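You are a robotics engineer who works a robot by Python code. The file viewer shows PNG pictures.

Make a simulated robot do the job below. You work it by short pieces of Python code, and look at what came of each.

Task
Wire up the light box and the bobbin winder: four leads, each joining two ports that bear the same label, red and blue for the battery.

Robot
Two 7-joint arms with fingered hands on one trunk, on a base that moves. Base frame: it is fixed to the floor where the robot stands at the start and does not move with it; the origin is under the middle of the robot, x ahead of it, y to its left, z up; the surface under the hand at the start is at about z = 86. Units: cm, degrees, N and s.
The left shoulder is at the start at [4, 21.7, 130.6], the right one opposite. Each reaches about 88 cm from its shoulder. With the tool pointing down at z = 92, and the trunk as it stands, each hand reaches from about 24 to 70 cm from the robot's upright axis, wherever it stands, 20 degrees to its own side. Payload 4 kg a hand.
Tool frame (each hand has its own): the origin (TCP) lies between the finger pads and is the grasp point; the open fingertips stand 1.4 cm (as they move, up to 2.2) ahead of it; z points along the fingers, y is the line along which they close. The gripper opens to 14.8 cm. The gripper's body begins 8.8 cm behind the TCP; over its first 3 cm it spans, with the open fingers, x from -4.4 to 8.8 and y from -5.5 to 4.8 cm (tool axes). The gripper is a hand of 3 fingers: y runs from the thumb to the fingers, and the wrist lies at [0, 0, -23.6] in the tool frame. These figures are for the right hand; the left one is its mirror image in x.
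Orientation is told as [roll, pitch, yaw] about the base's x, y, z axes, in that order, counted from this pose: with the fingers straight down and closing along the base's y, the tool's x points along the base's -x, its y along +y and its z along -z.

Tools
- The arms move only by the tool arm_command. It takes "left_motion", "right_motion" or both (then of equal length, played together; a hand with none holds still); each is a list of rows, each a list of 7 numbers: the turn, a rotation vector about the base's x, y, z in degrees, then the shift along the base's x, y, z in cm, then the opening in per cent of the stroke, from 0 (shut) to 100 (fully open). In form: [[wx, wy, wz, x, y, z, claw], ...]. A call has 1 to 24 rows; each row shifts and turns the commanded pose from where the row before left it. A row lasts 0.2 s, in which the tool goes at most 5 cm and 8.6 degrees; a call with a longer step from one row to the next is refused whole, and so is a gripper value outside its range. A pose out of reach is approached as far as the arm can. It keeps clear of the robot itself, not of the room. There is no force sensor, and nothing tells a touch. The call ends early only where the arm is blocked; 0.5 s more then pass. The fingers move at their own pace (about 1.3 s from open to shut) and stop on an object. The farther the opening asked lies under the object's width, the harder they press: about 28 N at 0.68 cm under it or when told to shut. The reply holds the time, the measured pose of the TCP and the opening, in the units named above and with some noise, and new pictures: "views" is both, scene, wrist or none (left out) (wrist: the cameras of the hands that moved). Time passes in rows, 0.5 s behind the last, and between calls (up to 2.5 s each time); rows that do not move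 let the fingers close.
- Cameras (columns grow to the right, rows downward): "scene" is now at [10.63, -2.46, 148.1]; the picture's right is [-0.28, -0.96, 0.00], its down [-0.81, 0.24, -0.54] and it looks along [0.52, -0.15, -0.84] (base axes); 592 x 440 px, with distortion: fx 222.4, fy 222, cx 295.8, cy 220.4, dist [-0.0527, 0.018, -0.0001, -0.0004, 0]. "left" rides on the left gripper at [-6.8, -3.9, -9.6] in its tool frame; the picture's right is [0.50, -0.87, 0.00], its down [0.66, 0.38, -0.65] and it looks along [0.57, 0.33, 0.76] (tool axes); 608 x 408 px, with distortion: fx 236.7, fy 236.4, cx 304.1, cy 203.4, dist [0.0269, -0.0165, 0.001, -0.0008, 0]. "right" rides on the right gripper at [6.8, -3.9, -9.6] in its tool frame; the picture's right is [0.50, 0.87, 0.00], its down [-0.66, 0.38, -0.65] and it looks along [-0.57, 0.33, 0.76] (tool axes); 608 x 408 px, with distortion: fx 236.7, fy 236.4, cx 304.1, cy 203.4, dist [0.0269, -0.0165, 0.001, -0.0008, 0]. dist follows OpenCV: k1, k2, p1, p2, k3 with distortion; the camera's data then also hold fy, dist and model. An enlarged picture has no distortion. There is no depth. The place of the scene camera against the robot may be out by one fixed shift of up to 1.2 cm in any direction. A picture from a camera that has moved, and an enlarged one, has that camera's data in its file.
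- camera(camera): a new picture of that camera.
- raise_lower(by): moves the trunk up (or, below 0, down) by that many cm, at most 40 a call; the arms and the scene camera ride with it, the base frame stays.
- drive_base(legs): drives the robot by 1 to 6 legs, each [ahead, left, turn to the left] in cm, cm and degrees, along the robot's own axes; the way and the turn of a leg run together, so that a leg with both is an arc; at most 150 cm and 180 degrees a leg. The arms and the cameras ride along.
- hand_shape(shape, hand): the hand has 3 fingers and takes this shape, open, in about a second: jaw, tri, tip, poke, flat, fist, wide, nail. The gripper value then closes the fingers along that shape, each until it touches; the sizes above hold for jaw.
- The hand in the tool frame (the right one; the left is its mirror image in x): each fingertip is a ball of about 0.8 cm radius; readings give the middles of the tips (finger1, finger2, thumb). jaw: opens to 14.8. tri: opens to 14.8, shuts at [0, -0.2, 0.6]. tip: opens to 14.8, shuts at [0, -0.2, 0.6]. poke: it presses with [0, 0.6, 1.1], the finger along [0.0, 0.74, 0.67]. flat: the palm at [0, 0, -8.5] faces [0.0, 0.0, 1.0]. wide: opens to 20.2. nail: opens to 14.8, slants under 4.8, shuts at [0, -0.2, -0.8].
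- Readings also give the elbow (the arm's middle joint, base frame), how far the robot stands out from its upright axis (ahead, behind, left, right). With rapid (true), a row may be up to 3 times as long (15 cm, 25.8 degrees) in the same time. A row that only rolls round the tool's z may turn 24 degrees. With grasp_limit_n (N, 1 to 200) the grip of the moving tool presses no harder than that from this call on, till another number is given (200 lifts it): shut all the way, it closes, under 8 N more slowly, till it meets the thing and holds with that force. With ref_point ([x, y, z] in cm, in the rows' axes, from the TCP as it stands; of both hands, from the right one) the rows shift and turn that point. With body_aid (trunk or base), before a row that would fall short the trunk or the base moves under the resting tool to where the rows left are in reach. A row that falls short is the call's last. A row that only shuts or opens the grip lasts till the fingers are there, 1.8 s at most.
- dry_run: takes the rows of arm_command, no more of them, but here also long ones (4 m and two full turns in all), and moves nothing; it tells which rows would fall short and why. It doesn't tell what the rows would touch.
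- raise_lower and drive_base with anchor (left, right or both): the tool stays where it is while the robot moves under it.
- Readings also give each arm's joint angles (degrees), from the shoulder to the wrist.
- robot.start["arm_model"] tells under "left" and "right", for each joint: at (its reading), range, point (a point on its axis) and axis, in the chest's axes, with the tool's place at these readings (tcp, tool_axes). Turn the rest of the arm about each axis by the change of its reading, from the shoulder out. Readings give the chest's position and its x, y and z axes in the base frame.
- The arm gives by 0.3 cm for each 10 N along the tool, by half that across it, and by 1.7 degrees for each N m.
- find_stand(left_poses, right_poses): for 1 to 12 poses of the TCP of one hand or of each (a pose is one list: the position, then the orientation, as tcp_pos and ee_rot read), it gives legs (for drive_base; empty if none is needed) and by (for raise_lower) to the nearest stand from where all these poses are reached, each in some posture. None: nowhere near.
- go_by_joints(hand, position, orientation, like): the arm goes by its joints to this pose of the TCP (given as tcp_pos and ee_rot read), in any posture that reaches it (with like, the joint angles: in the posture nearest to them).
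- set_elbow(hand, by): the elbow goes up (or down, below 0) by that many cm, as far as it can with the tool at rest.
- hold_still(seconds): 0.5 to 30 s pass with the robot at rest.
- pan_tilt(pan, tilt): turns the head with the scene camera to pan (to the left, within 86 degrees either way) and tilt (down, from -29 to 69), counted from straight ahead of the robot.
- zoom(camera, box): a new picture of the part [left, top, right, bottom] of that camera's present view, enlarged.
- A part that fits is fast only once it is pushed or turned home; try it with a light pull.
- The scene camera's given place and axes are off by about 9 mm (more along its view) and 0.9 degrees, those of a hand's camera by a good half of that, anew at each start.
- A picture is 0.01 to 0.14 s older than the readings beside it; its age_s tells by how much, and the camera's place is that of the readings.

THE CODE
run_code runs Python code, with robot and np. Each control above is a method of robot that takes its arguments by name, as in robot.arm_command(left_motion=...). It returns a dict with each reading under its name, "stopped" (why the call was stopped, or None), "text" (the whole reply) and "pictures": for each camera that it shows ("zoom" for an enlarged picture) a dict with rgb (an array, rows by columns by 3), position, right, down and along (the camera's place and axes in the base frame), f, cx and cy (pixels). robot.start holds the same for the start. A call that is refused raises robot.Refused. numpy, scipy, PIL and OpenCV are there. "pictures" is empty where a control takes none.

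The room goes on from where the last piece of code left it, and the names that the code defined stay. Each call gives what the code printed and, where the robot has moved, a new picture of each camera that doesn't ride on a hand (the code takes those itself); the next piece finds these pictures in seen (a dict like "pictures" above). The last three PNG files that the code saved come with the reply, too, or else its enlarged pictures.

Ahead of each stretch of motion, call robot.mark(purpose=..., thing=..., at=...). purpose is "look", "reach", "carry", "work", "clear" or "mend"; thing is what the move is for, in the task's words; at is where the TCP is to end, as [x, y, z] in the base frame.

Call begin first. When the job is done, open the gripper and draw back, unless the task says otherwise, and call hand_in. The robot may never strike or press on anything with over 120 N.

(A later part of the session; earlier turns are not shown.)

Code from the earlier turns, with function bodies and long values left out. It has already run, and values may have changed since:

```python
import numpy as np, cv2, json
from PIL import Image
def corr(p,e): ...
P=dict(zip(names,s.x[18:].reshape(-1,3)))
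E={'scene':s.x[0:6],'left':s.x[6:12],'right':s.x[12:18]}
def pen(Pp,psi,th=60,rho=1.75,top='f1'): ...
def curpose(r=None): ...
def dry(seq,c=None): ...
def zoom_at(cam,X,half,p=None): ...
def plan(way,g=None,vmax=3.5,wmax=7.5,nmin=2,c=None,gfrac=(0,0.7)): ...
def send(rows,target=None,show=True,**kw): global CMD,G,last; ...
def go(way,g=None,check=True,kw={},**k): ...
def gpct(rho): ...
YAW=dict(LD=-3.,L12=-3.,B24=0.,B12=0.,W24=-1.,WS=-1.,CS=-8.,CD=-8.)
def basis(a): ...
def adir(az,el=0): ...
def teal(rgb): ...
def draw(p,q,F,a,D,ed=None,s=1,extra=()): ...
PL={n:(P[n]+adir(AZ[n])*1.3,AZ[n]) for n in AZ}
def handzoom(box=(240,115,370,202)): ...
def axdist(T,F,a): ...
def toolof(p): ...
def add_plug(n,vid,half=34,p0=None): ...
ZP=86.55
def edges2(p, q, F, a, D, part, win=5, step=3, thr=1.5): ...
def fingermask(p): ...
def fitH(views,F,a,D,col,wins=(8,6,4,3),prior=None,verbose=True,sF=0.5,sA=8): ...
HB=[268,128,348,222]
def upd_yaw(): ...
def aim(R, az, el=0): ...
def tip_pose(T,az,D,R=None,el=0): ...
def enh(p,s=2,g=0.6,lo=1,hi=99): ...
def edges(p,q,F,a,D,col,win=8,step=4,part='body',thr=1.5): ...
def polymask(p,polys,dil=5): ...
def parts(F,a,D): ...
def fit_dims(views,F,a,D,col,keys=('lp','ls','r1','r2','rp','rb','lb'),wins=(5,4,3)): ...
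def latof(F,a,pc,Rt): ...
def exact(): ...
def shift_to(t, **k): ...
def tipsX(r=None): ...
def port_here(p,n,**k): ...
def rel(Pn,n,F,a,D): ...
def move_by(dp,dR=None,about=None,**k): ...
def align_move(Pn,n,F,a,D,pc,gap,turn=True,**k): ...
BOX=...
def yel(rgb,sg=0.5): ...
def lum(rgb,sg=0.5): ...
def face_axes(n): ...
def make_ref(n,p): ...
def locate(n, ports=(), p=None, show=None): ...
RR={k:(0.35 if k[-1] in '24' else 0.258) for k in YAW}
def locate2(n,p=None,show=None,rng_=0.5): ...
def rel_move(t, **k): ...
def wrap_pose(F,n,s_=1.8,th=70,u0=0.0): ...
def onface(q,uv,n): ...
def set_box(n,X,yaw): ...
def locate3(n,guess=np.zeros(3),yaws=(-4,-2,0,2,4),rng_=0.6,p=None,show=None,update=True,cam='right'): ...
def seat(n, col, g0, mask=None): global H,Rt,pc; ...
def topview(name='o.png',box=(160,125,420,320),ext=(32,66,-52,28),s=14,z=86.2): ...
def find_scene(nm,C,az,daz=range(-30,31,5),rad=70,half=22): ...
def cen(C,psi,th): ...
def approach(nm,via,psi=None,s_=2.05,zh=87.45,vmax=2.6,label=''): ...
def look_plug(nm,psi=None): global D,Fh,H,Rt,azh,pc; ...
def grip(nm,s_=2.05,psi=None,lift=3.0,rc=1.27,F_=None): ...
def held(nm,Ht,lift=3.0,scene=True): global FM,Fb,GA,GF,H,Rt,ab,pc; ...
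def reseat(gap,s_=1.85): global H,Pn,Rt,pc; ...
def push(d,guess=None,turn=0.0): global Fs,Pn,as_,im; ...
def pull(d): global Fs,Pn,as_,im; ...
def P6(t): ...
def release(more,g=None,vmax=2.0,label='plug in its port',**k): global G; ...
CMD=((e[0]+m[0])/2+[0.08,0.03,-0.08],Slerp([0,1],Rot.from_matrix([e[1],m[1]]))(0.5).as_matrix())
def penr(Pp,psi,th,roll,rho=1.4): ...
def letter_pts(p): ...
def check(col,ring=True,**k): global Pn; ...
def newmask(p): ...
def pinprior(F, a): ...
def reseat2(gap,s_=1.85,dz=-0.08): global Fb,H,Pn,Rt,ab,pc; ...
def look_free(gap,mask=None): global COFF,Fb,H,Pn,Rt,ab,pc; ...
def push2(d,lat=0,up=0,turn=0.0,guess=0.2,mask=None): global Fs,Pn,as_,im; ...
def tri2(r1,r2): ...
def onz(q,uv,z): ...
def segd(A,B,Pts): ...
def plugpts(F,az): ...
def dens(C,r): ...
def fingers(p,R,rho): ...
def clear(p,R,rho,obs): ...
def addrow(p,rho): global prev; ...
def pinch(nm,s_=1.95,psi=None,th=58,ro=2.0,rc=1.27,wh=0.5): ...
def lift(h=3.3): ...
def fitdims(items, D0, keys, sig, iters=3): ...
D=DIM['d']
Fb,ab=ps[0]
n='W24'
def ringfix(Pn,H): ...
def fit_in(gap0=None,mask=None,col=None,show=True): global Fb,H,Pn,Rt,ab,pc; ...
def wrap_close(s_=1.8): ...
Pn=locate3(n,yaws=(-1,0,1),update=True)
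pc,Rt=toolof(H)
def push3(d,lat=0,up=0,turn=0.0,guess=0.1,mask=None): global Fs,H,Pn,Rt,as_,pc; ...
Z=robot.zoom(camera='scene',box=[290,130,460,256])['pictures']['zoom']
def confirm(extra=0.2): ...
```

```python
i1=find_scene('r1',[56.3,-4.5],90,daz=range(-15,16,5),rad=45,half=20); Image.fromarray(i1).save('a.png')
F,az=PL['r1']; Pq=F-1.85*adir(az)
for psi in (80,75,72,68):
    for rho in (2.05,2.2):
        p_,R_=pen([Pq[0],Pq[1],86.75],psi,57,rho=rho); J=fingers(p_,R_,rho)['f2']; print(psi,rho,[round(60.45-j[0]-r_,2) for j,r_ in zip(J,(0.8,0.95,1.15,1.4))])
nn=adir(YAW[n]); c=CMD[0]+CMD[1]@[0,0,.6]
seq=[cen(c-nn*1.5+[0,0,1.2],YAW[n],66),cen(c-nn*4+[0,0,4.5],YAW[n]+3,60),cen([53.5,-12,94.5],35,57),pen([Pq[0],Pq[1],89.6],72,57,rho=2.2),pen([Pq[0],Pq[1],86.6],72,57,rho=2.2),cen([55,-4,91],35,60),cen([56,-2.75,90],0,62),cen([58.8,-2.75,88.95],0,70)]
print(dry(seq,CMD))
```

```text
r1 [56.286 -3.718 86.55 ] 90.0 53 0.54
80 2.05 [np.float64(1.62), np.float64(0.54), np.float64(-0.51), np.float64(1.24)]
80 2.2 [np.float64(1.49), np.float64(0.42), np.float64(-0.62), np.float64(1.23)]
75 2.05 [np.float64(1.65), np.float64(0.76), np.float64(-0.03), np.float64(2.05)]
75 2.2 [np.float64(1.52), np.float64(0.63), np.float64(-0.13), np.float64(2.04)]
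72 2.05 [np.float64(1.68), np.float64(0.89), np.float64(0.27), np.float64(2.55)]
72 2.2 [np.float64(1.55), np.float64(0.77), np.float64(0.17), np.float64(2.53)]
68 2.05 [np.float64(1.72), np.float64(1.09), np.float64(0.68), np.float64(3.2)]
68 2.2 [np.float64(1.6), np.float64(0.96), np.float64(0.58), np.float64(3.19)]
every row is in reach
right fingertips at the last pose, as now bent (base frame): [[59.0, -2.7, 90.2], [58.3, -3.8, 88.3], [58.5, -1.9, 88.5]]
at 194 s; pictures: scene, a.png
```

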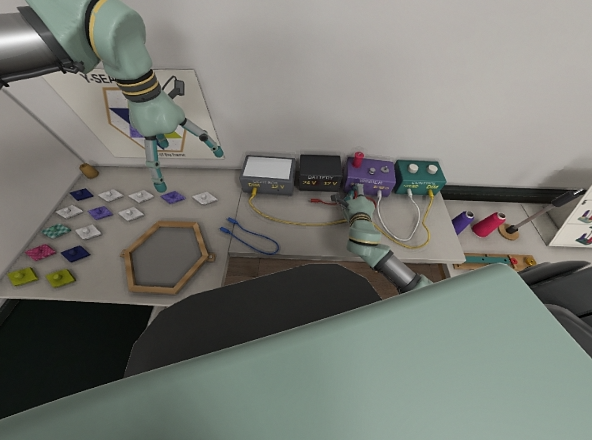

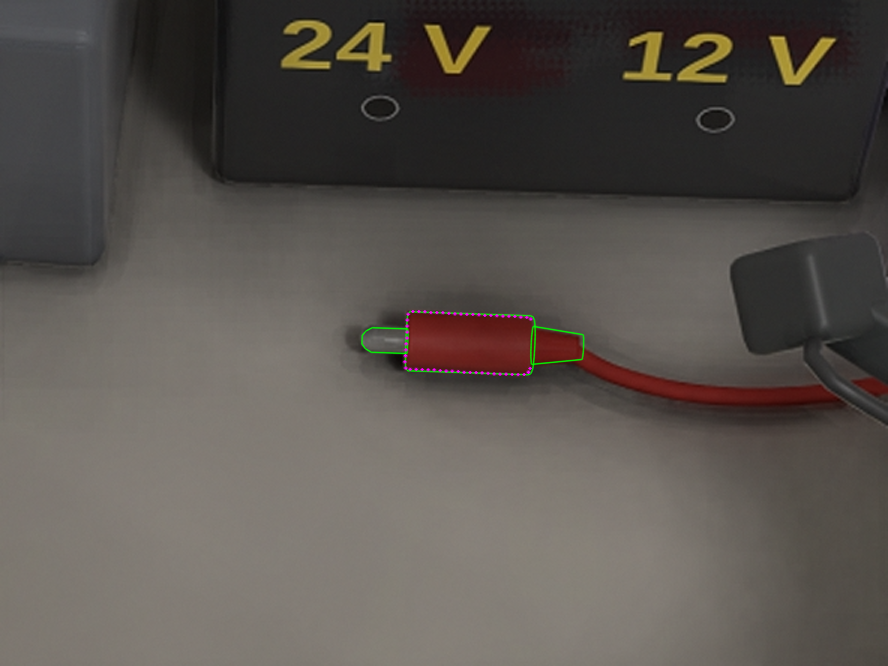

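```python
r=release([],label='red plug in the winder 24 V port',vmax=2.0)
if r is not None and not r['stopped']:
    LABEL='second red plug'; COL='r'; THP=57
    r=approach('r1',[cen([54,-12,94.3],35,57)],psi=70,label=LABEL,vmax=2.4,s_=1.85)
    if r is not None: look_plug('r1'); topview('b.png',box=(260,140,440,274),ext=(40,66,-36,10),s=24)
```

```text
t 197.4 stopped None pos [ 54.11 -18.14  93.26] rot [41.3, 48.5, -133.4] w 2.73 tips [[2.02, 1.04, 0.61], [-1.75, 1.16, 0.45], [-0.06, -2.22, 0.62]] q [-7.8, 31.5, -15.7, 128.6, 5.3, -83.2, 137.7]
   err [-0.098  0.075 -0.1  ] [-0.251 -0.132  0.201]
t 201.3 stopped None pos [56.4  -5.6  88.58] rot [37.5, 46.9, -63.2] w 2.71 tips [[2.02, 1.04, 0.61], [-1.75, 1.16, 0.45], [-0.06, -2.22, 0.62]] q [38.6, 58.7, -72.1, 94.1, 119.3, -17.6, 3.9]
   err [ 0.081 -0.122 -0.119] [0.259 0.202 0.198]
hand view [56.125 -3.613 86.55 ] 89.7 76 0.77 scene [56.286 -3.718 86.55 ] 90.0
[[-0.544 -0.935  3.583  3.703]
 [-2.877 -2.118  0.811  2.268]
 [-1.595  1.471  0.821  1.684]]
at 201 s; pictures: scene, a.png, b.png
```

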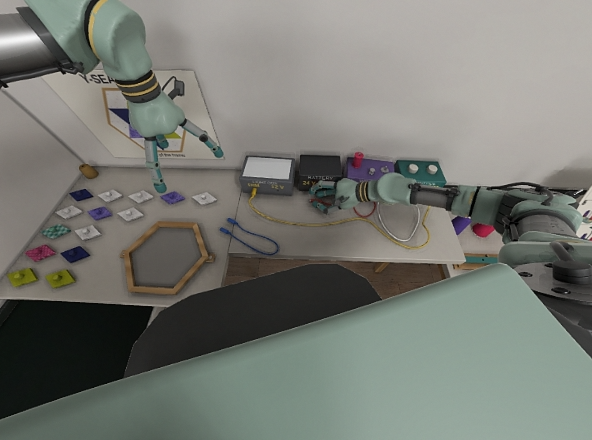

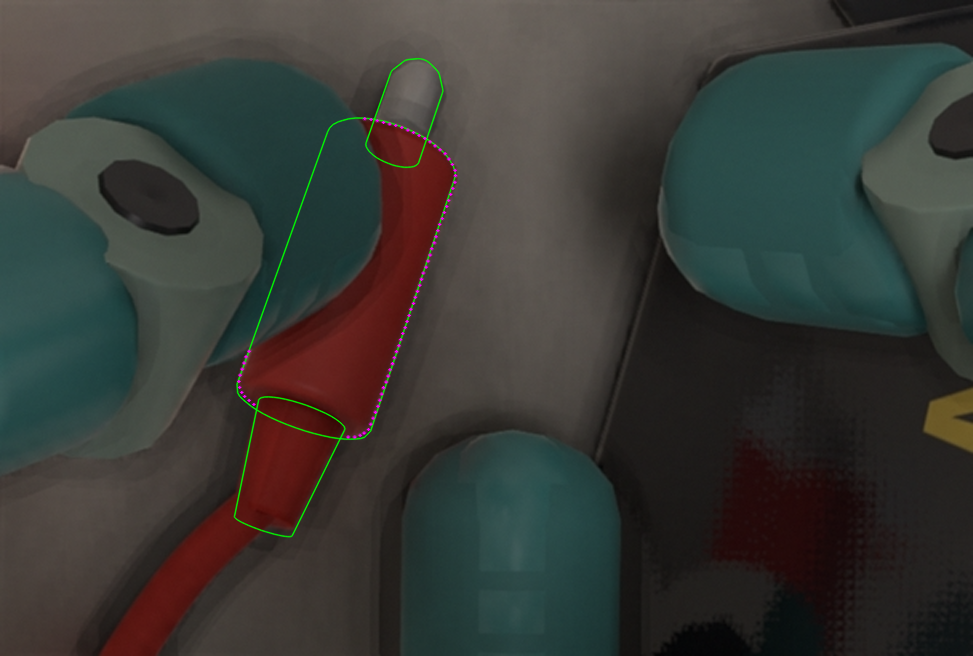

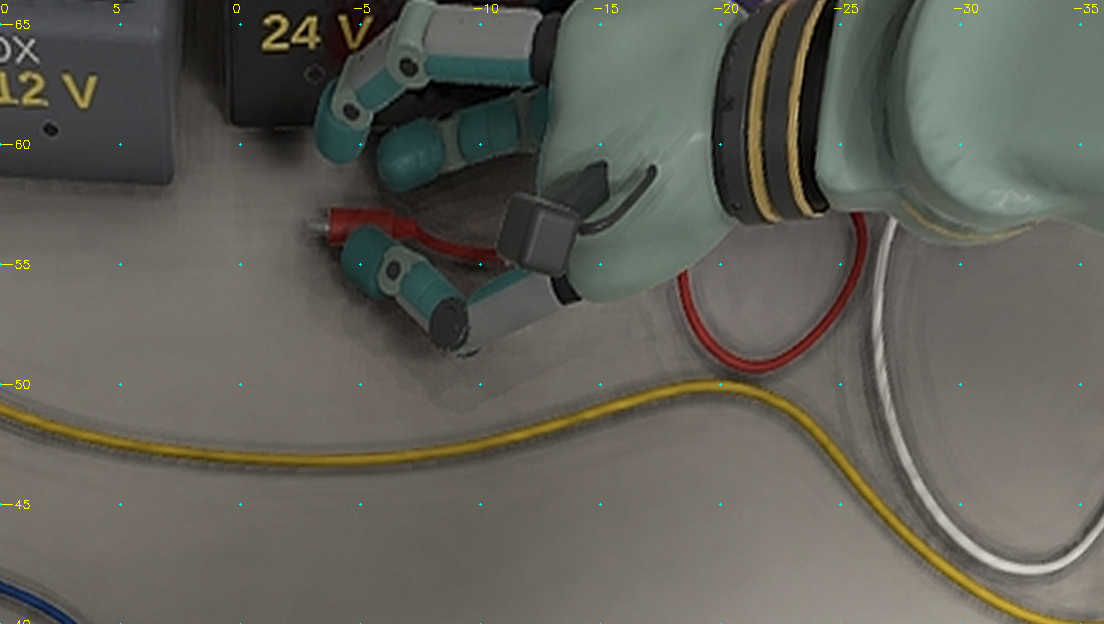

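```python
Ht,T=pinch('r1',s_=1.8,psi=71,th=57,ro=None,wh=0.8)
ok=abs(T[1,2]-T[2,2])<0.22 and np.linalg.norm(T[1]-T[2])>2.2
print(ok); Image.open('a.png').save('b.png')
```

```text
open tips [[2.02, 1.04, 0.61], [-1.72, 1.07, 0.7], [0.01, -1.99, 0.5]]
t 204.7 stopped None pos [56.07 -5.38 87.6 ] rot [38.0, 46.9, -61.8] w 1.27 tips [[0.4, 0.17, 0.09], [-1.12, 0.95, 0.49], [0.04, -1.16, 0.51]] q [35.8, 57.3, -69.3, 92.6, 121.3, -19.2, 0.2]
   err [ 0.045 -0.173 -0.083] [ 0.415 -0.095  0.234]
tips [[56.12 -5.07 87.92]
 [57.43 -5.69 86.92]
 [55.14 -4.92 86.87]] apart 2.41
True
at 205 s; pictures: scene, a.png, b.png
```

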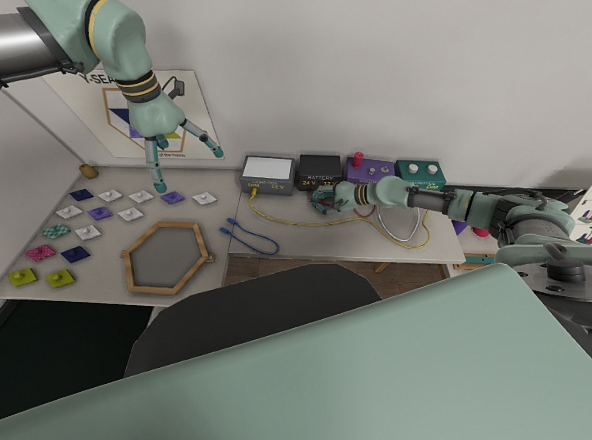

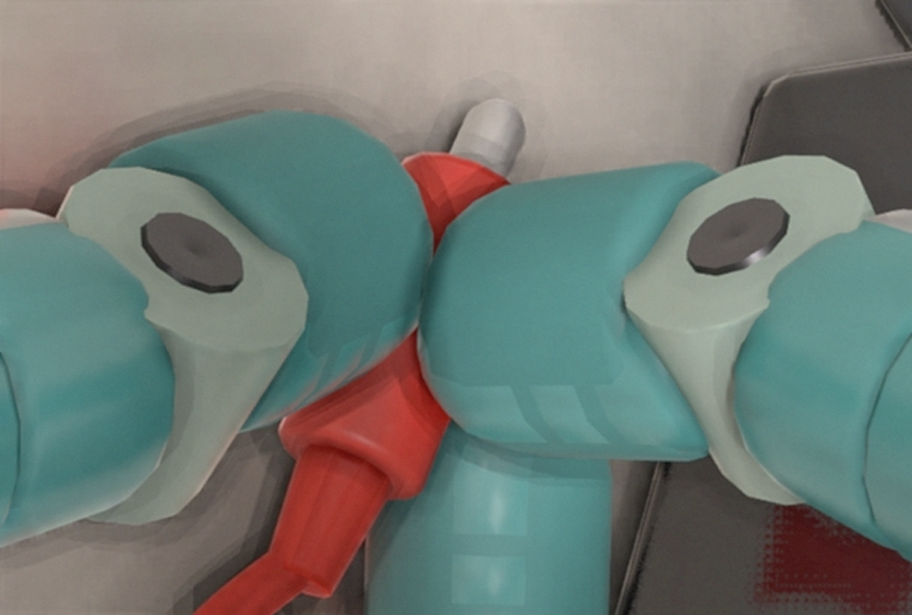

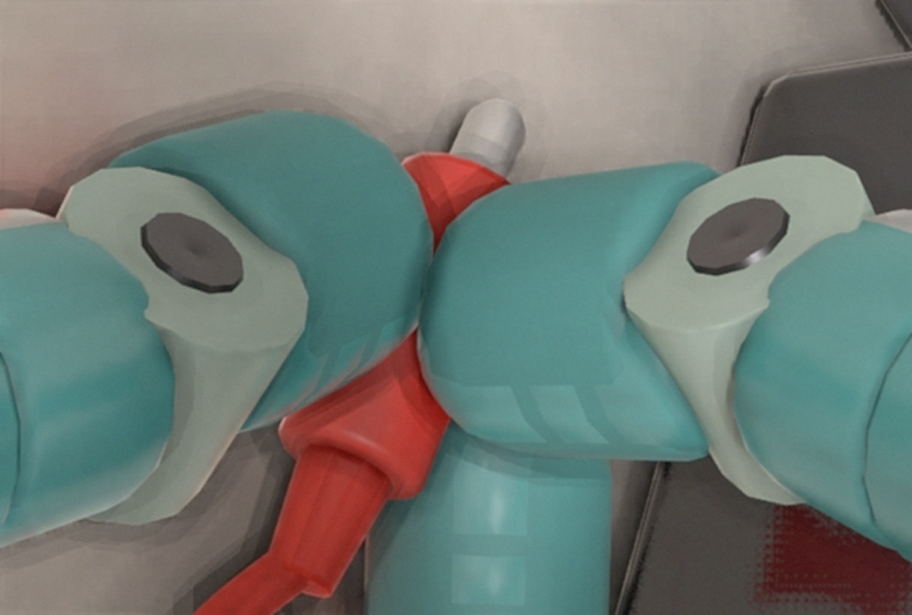

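```python
p2,R2_=toolof(Ht); Fh=p2+R2_@np.array([0.2,-0.06,2.5]); azh=75.
t=(CMD[0]+[-0.5,0,3.3],CMD[1]); robot.mark(purpose='carry',thing=LABEL,at=[float(v) for v in t[0]]); go([t],vmax=0.8)
held('r1',Ht)
```

```text
t 207.3 stopped None pos [55.46 -5.37 90.86] rot [38.0, 46.7, -61.8] w 1.24 tips [[0.75, 0.45, 0.27], [-1.15, 0.69, 0.56], [0.01, -1.43, 0.57]] q [42.6, 61.3, -76.2, 99.2, 113.8, -15.8, 10.7]
   err [-0.065 -0.163 -0.123] [ 0.238 -0.189  0.235]
fit [55.801 -3.433 89.753 79.119  0.239] [{'body': (78, 0.52), 'pin': (33, 0.91), 'rel': (50, 0.99)}] sd [0.015 0.011 0.015 0.325 0.42 ]
lat 0.04513241154883671 GF [ 0.154 -0.203  2.387] GA [0.537 0.146 0.831]
[[-1.343 -0.072  1.858  1.86 ]
 [-2.088 -1.139  0.424  1.216]
 [-1.766  1.255  0.365  1.307]]
at 207 s; pictures: scene, a.png
```

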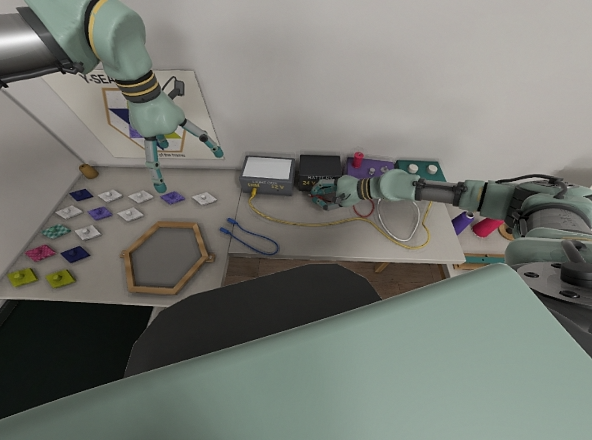

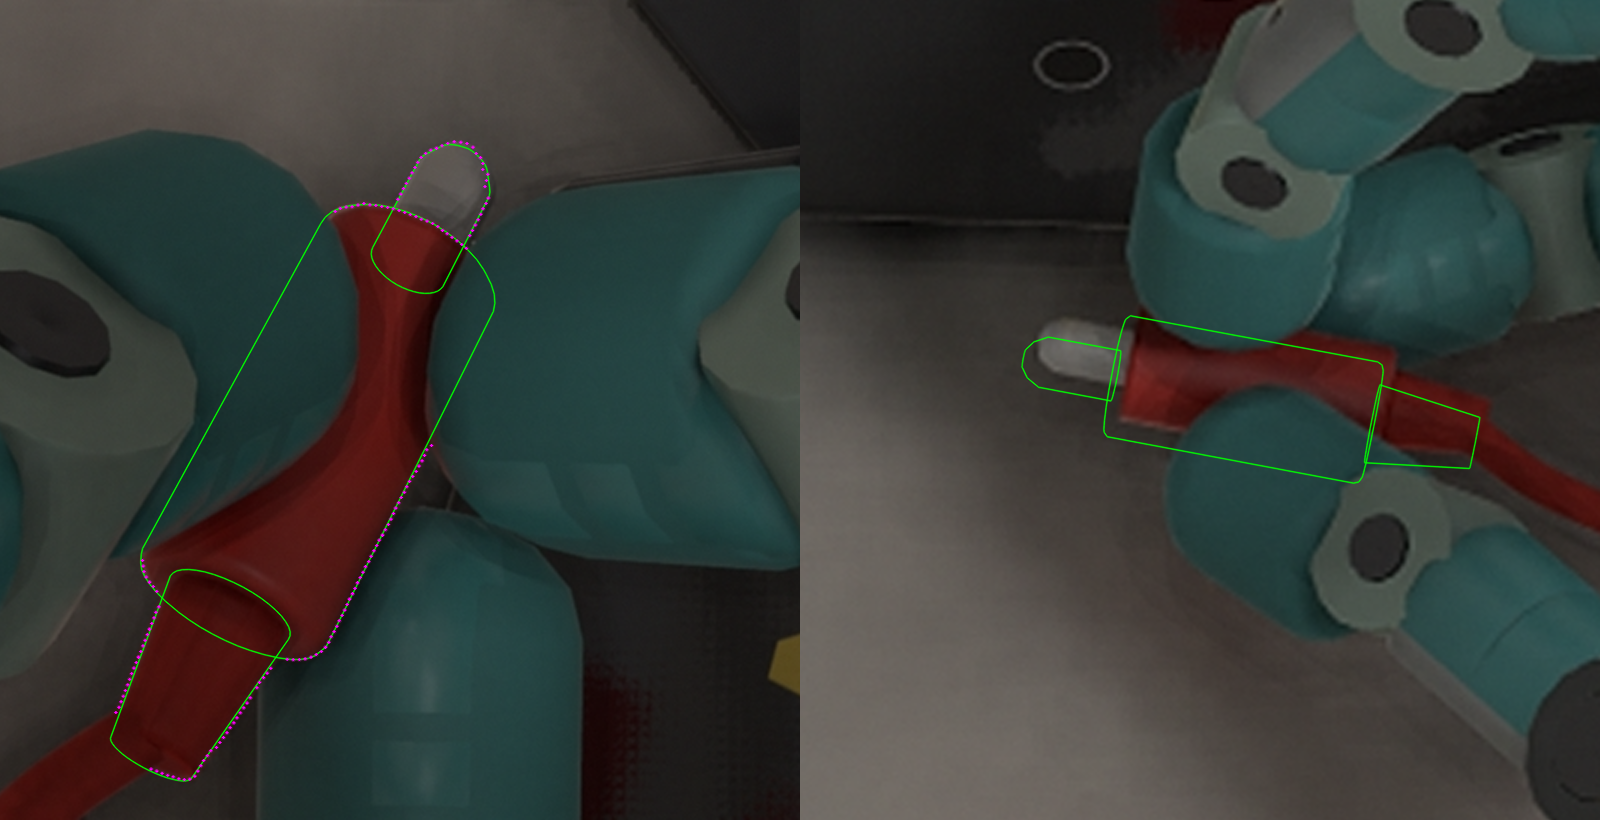

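```python
n='B24'; nn,e1,e2=basis(adir(YAW[n])); print(P[n],YAW[n],RR[n])
way=[tip_pose([57.0,-1.8,90.0],42,D),tip_pose(P[n]-nn*1.9+[0,0.1,0.35],YAW[n]+6,D),tip_pose(P[n]-nn*0.6,YAW[n],D)]
robot.mark(purpose='carry',thing='second red plug to the battery 24 V port',at=[float(v) for v in way[-1][0]])
r=go(way,vmax=1.2,wmax=6.5)
if r is not None: check('r')
```

```text
[60.437 -2.794 88.958] -0.17634863100070608 0.35
t 211.8 stopped None pos [56.76 -2.67 90.13] rot [37.6, 46.8, -141.3] w 1.2 tips [[0.91, 0.42, 0.47], [-1.15, 0.77, 0.59], [0.05, -1.41, 0.5]] q [6.6, 4.2, -24.0, 109.6, -9.9, -89.8, 135.3]
   err [-0.101  0.077 -0.099] [ 0.135 -0.116  0.364]
locate B24 [60.475 -3.041 88.925] yaw -0.04 pts 164 med 0.004
moved in hand [ 0.076 -0.007 -0.002] [ 1.681 -0.843 -0.986] 162
tip (ahead,left,up), axis (left,up): [-0.721  0.199  0.132] [1.807 1.46 ]
ring True 0.357 6.2 -> [-0.712  0.226  0.119] [1.807 1.46 ]
at 212 s; pictures: scene, a.png
```

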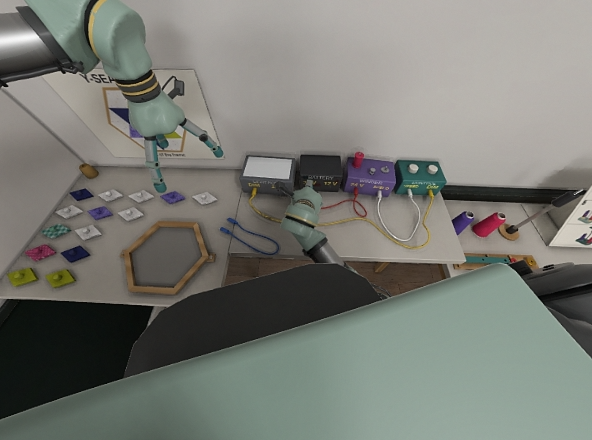

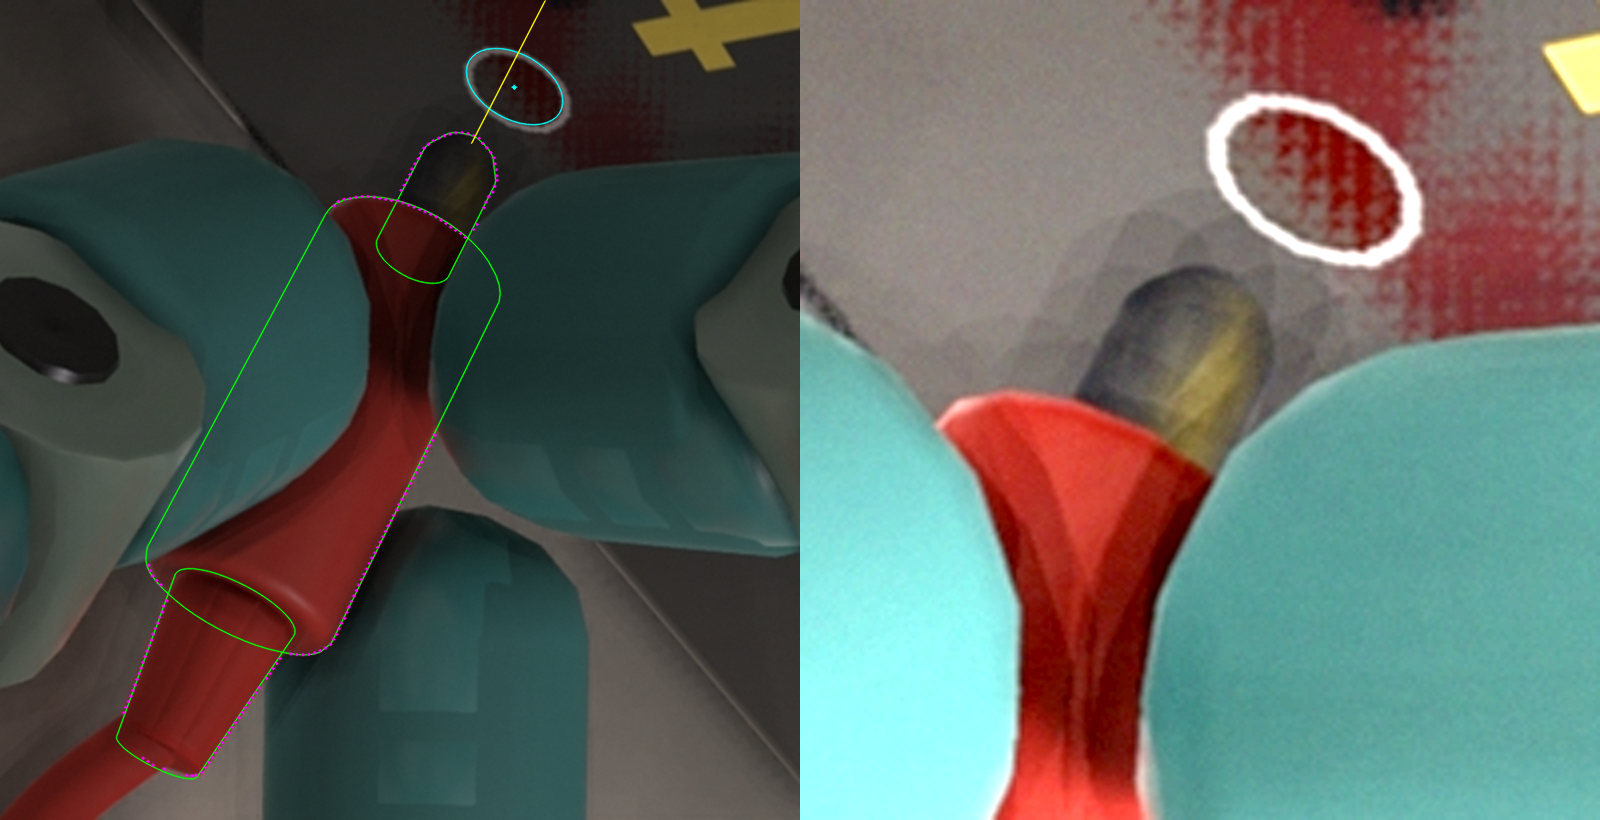

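```python
robot.mark(purpose='work',thing='second red plug into the battery 24 V port',at=[float(v) for v in CMD[0]+nn*1.6])
align_move(Pn,n,Fb,ab,D,pc,0.14,turn=True,vmax=0.25,wmax=1,nmin=3)
r=check('r')
```

```text
t 213.0 stopped None pos [57.36 -2.89 90.18] rot [36.5, 45.5, -144.1] w 1.17 tips [[0.91, 0.42, 0.47], [-1.15, 0.77, 0.59], [0.05, -1.41, 0.5]] q [7.9, 2.5, -22.4, 108.1, -9.5, -91.7, 135.1]
   err [-0.104 -0.009 -0.006] [-0.048 -0.08   0.164]
locate B24 [60.397 -2.96  88.838] yaw -0.04 pts 170 med 0.008
moved in hand [ 0.005 -0.008  0.007] [ 0.423 -0.414 -0.232] 160
tip (ahead,left,up), axis (left,up): [-0.051 -0.134 -0.048] [0.285 0.294]
ring True 0.355 3.8 -> [-0.041 -0.105 -0.063] [0.285 0.294]
at 213 s; pictures: scene, a.png
```

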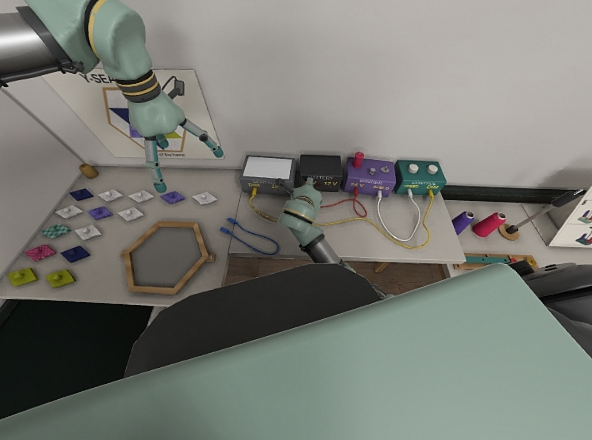

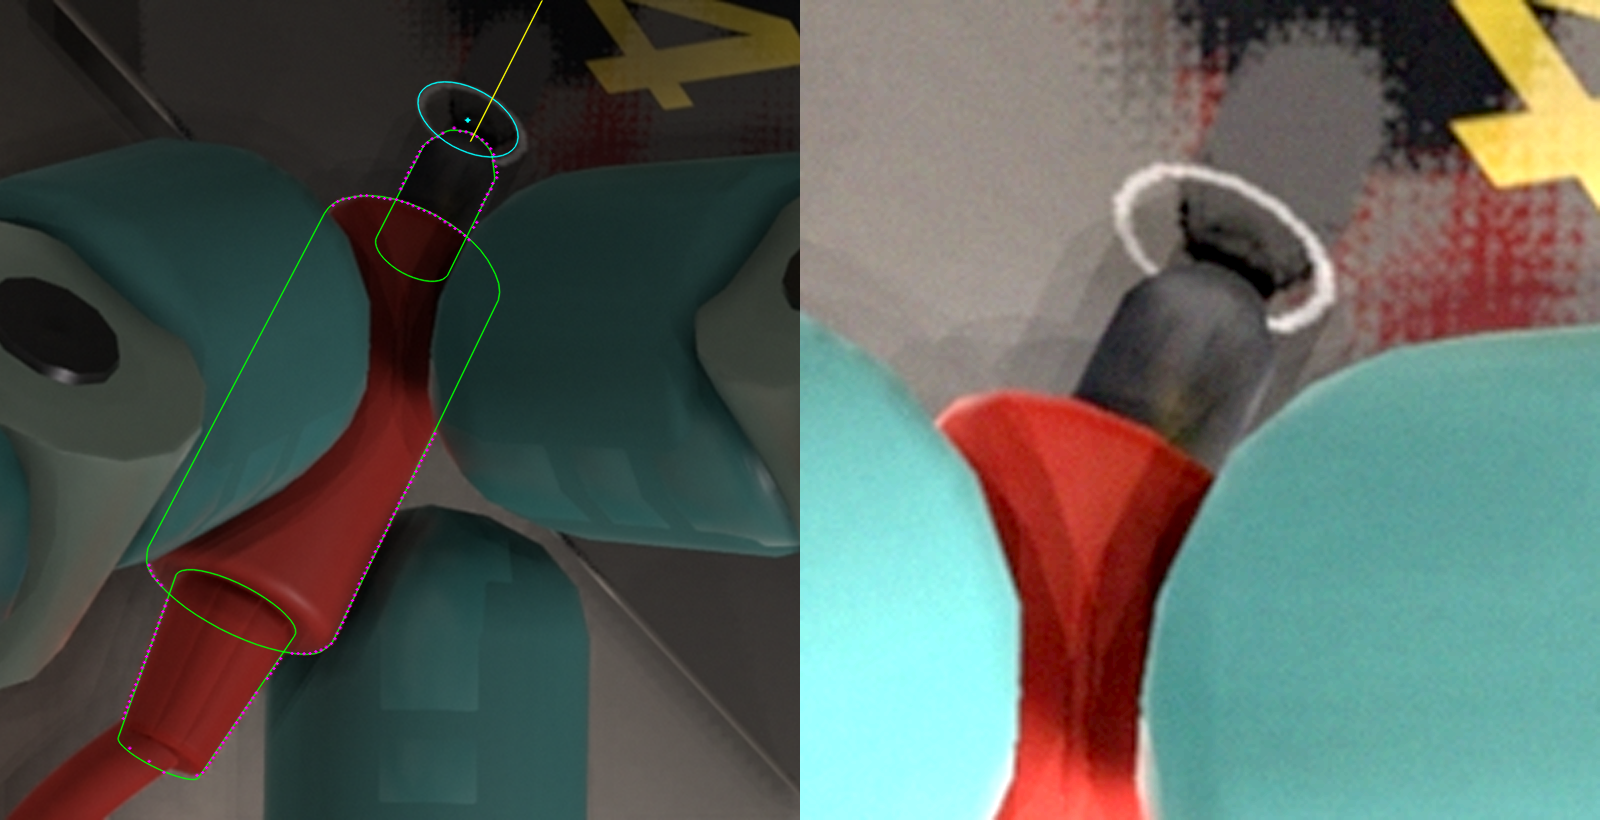

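```python
rows,_=plan([(CMD[0]+nn*0.1+e1*0.06+e2*0.035,CMD[1]),(CMD[0]+nn*0.85+e1*0.06+e2*0.0,CMD[1])],vmax=0.22,nmin=4)
send(rows,(CMD[0]+nn*0.85+e1*0.06,CMD[1]))
Pn=locate3(n,yaws=(-1,0,1),update=False); H=handzoom(HB); pc,Rt=toolof(H); Pn=ringfix(Pn,H); g=fit_in()
Image.fromarray(enh({'rgb':H['rgb'][0:205,230:430]},4,0.8,1,96)).save('b.png')
```

```text
t 214.4 stopped None pos [58.19 -2.96 90.08] rot [36.5, 45.5, -144.2] w 0.99 tips [[1.15, 0.53, 0.58], [-1.07, 0.58, 0.56], [0.0, -1.31, 0.62]] q [8.9, 2.5, -21.9, 106.9, -9.1, -91.2, 134.8]
   err [-0.124 -0.137 -0.106] [-0.048 -0.08   0.064]
locate B24 [60.663 -3.013 88.752] yaw -0.24 pts 190 med 0.01
fit [59.463 -2.909 88.628 -5.755  5.945] [{'body': (9, 0.74), 'pin': (0, 0), 'rel': (7, 1.04)}] sd [0.063 0.048 0.06  1.814 3.149]
tip, axis [-0.253  0.036 -0.034] [-5.54   5.934] gap 1.18
[[ 0.247 -0.181  2.122  2.13 ]
 [-1.082 -1.251  0.701  1.434]
 [-0.881  0.911  0.623  1.103]]
at 214 s; pictures: scene, a.png, b.png
```

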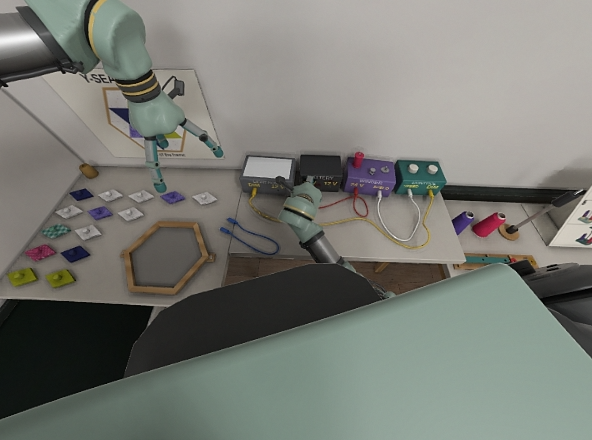

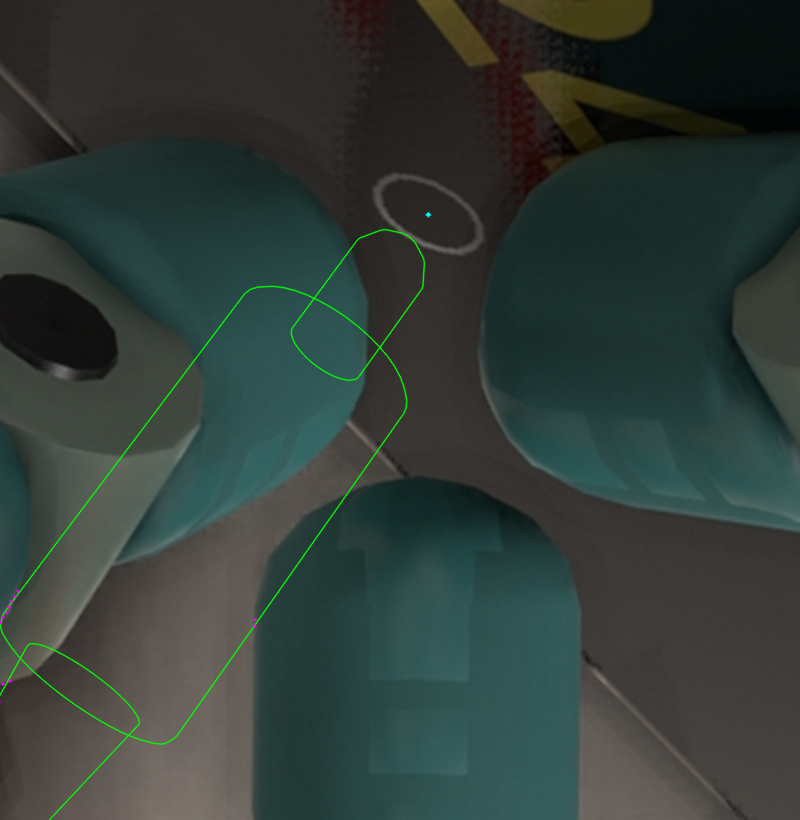

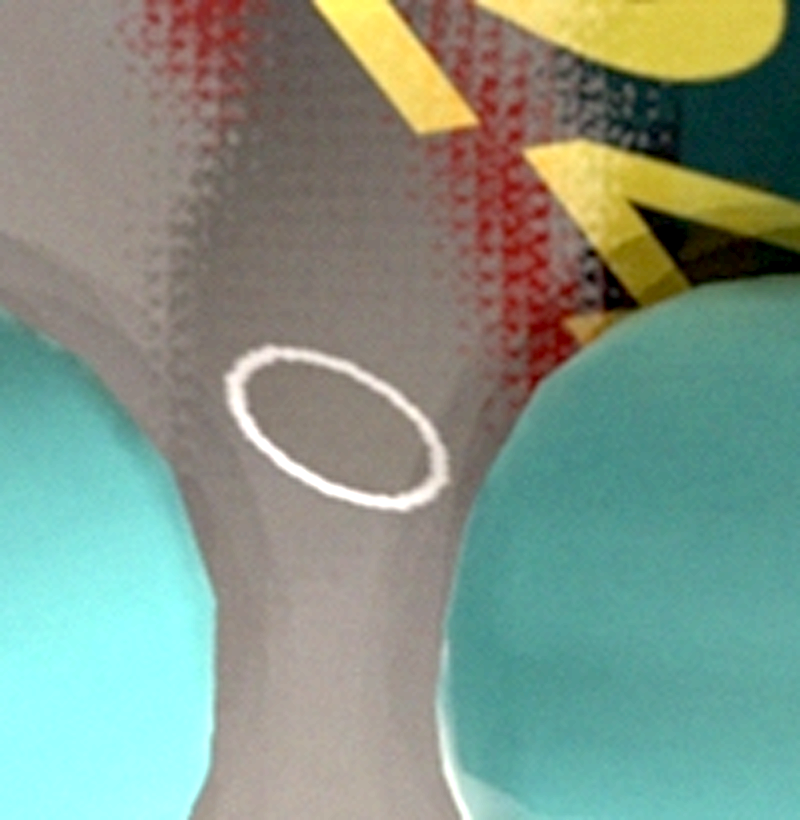

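```python
Hf=robot.camera(camera='right')['pictures']['right']; Image.fromarray(np.clip((cv2.resize(Hf['rgb'],None,fx=2.2,fy=2.2,interpolation=cv2.INTER_CUBIC)/170.)**0.8*255,0,255).astype(np.uint8)).save('a.png')
S1=zoom_at('scene',np.array([54,-8,86.5]),50); Image.fromarray(cv2.resize(S1['rgb'],None,fx=2,fy=2,interpolation=cv2.INTER_CUBIC)).save('b.png')
```

```text
at 214 s; pictures: a.png, b.png
```

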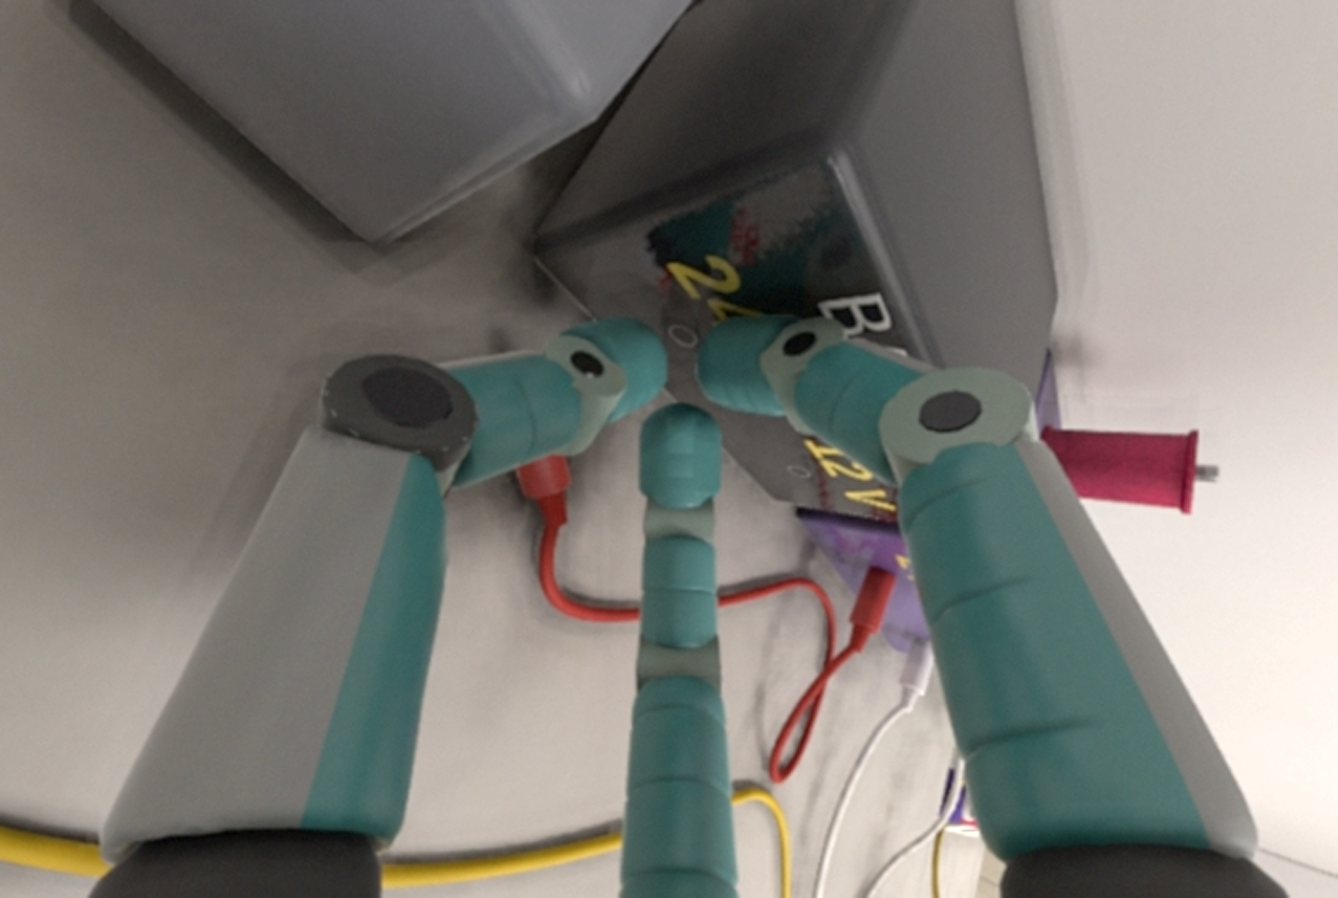

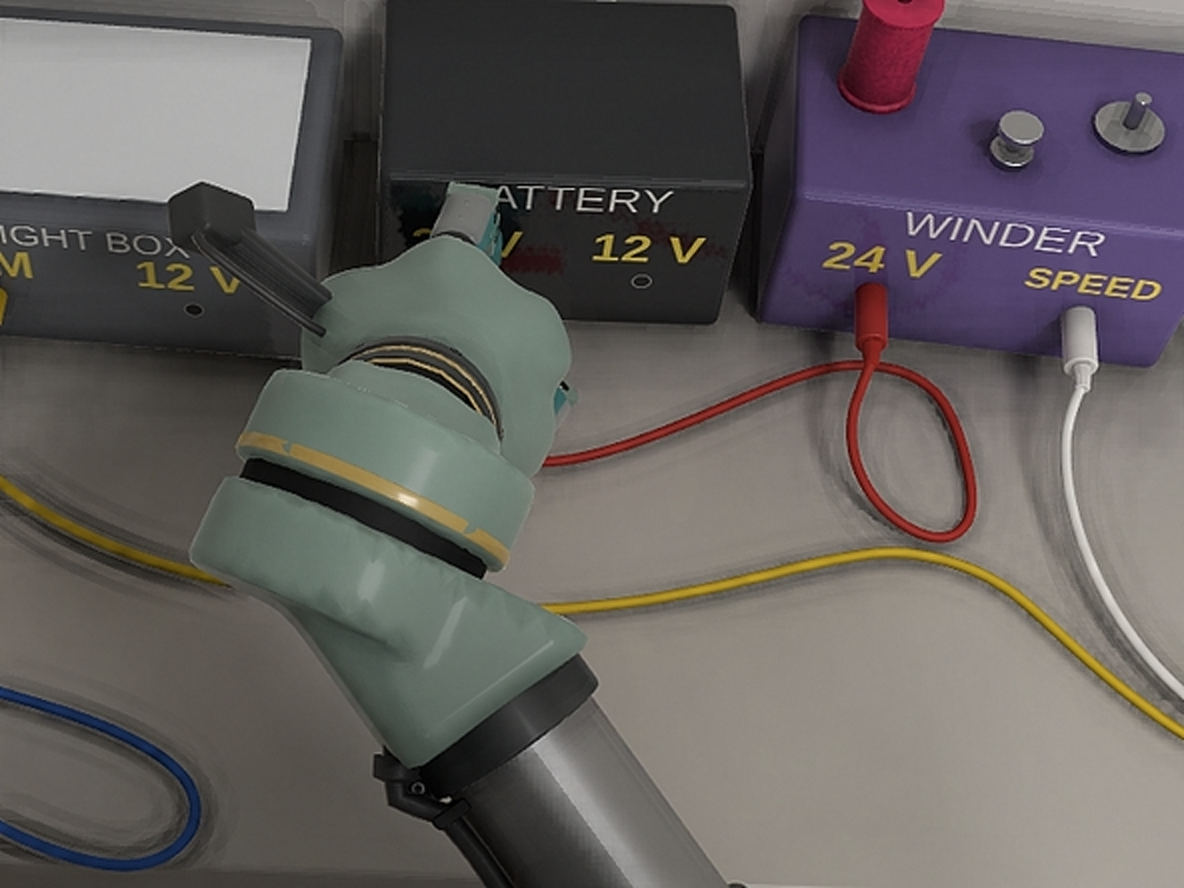

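```python
qh=corr(Hf,E['right']); pts=[onz(qh,np.array(u)/2.2-.27,z) for u,z in [((543,470),86.55),((548,497),86.55),((556,522),86.55),((546,560),86.25),((560,600),86.15),((600,615),86.15),((635,614),86.15),((725,600),86.15)]]; print(np.round(pts,2))
Hz=robot.zoom(camera='right',box=[190,170,330,264])['pictures']['zoom']
a0=pts[0]-pts[2]; az0=np.degrees(np.arctan2(a0[1],a0[0])); F0=pts[2]+adir(az0)*3.6; print(F0,az0)
Fz,az_,eds=fitH([(Hz,'right')],F0,adir(az0),dict(D,lp=0.3),'r',wins=(10,7,5,3),sF=0.4,sA=8,prior=lambda F,a:np.r_[np.ones(4)*a[2]/0.01,np.ones(4)*(F[2]-ZP)/0.03])
Image.fromarray(draw(Hz,corr(Hz,E['right']),Fz,az_,D,eds[0],2)).save('a.png')
```

```text
[[ 56.3   -2.7   86.55]
 [ 55.79  -3.22  86.55]
 [ 55.36  -3.79  86.55]
 [ 54.42  -4.29  86.25]
 [ 53.67  -5.39  86.15]
 [ 53.76  -6.99  86.15]
 [ 54.22  -8.33  86.15]
 [ 56.12 -12.49  86.15]]
[57.712 -1.07  86.55 ] 49.150799932572404
fit [57.666 -1.105 86.537 50.148  0.307] [{'body': (46, 0.53), 'pin': (0, 0), 'rel': (45, 0.91)}] sd [0.007 0.014 0.02  0.264 0.404]
at 214 s; pictures: a.png
```

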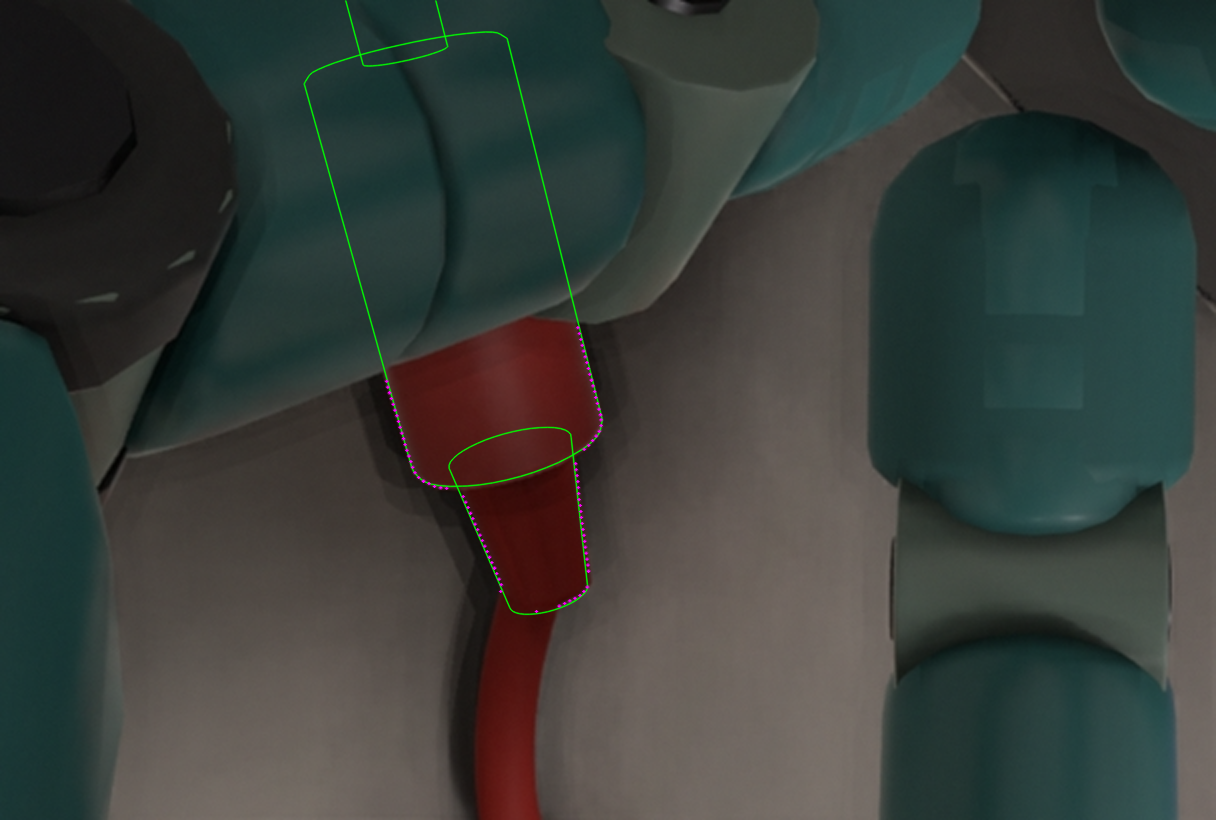

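```python
PL['r1']=(np.array([Fz[0],Fz[1],ZP]),50.1); F,az=PL['r1']; Pq=F-2.0*adir(az); THP=60
way=[pen([56.6,-2.9,89.6],10,57,rho=1.8),pen([55.9,-3.1,88.8],42,59,rho=2.2),pen([Pq[0],Pq[1],87.45],50,60,rho=2.2)]
robot.mark(purpose='mend',thing='second red plug, which slipped out of the fingers',at=[float(v) for v in way[-1][0]])
r=go(way,g=gpct(2.2),vmax=1.0,wmax=6.5,gfrac=(0.15,0.6))
if r is not None:
    i1=find_scene('r1',(F-1.3*adir(az))[:2],az,daz=range(-6,7,3),rad=20,half=20); look_plug('r1'); Image.fromarray(i1).save('b.png')
```

```text
t 217.7 stopped None pos [56.34 -2.76 88.6 ] rot [41.1, 48.8, -80.8] w 2.77 tips [[1.92, 1.13, 0.57], [-1.91, 1.15, 0.64], [-0.04, -2.2, 0.61]] q [16.6, 48.6, -46.2, 105.9, 29.8, -27.5, 92.7]
   err [-0.063 -0.144 -0.103] [ 0.229 -0.101 -0.062]
r1 [57.587 -1.164 86.55 ] 50.1 36 0.28
hand view [57.574 -0.945 86.55 ] 51.1 70 0.3 scene [57.587 -1.164 86.55 ] 50.1
[[-0.546 -0.441  3.722  3.747]
 [-2.223 -2.313  0.858  2.467]
 [-2.151  1.497  0.86   1.727]]
at 218 s; pictures: scene, a.png, b.png
```

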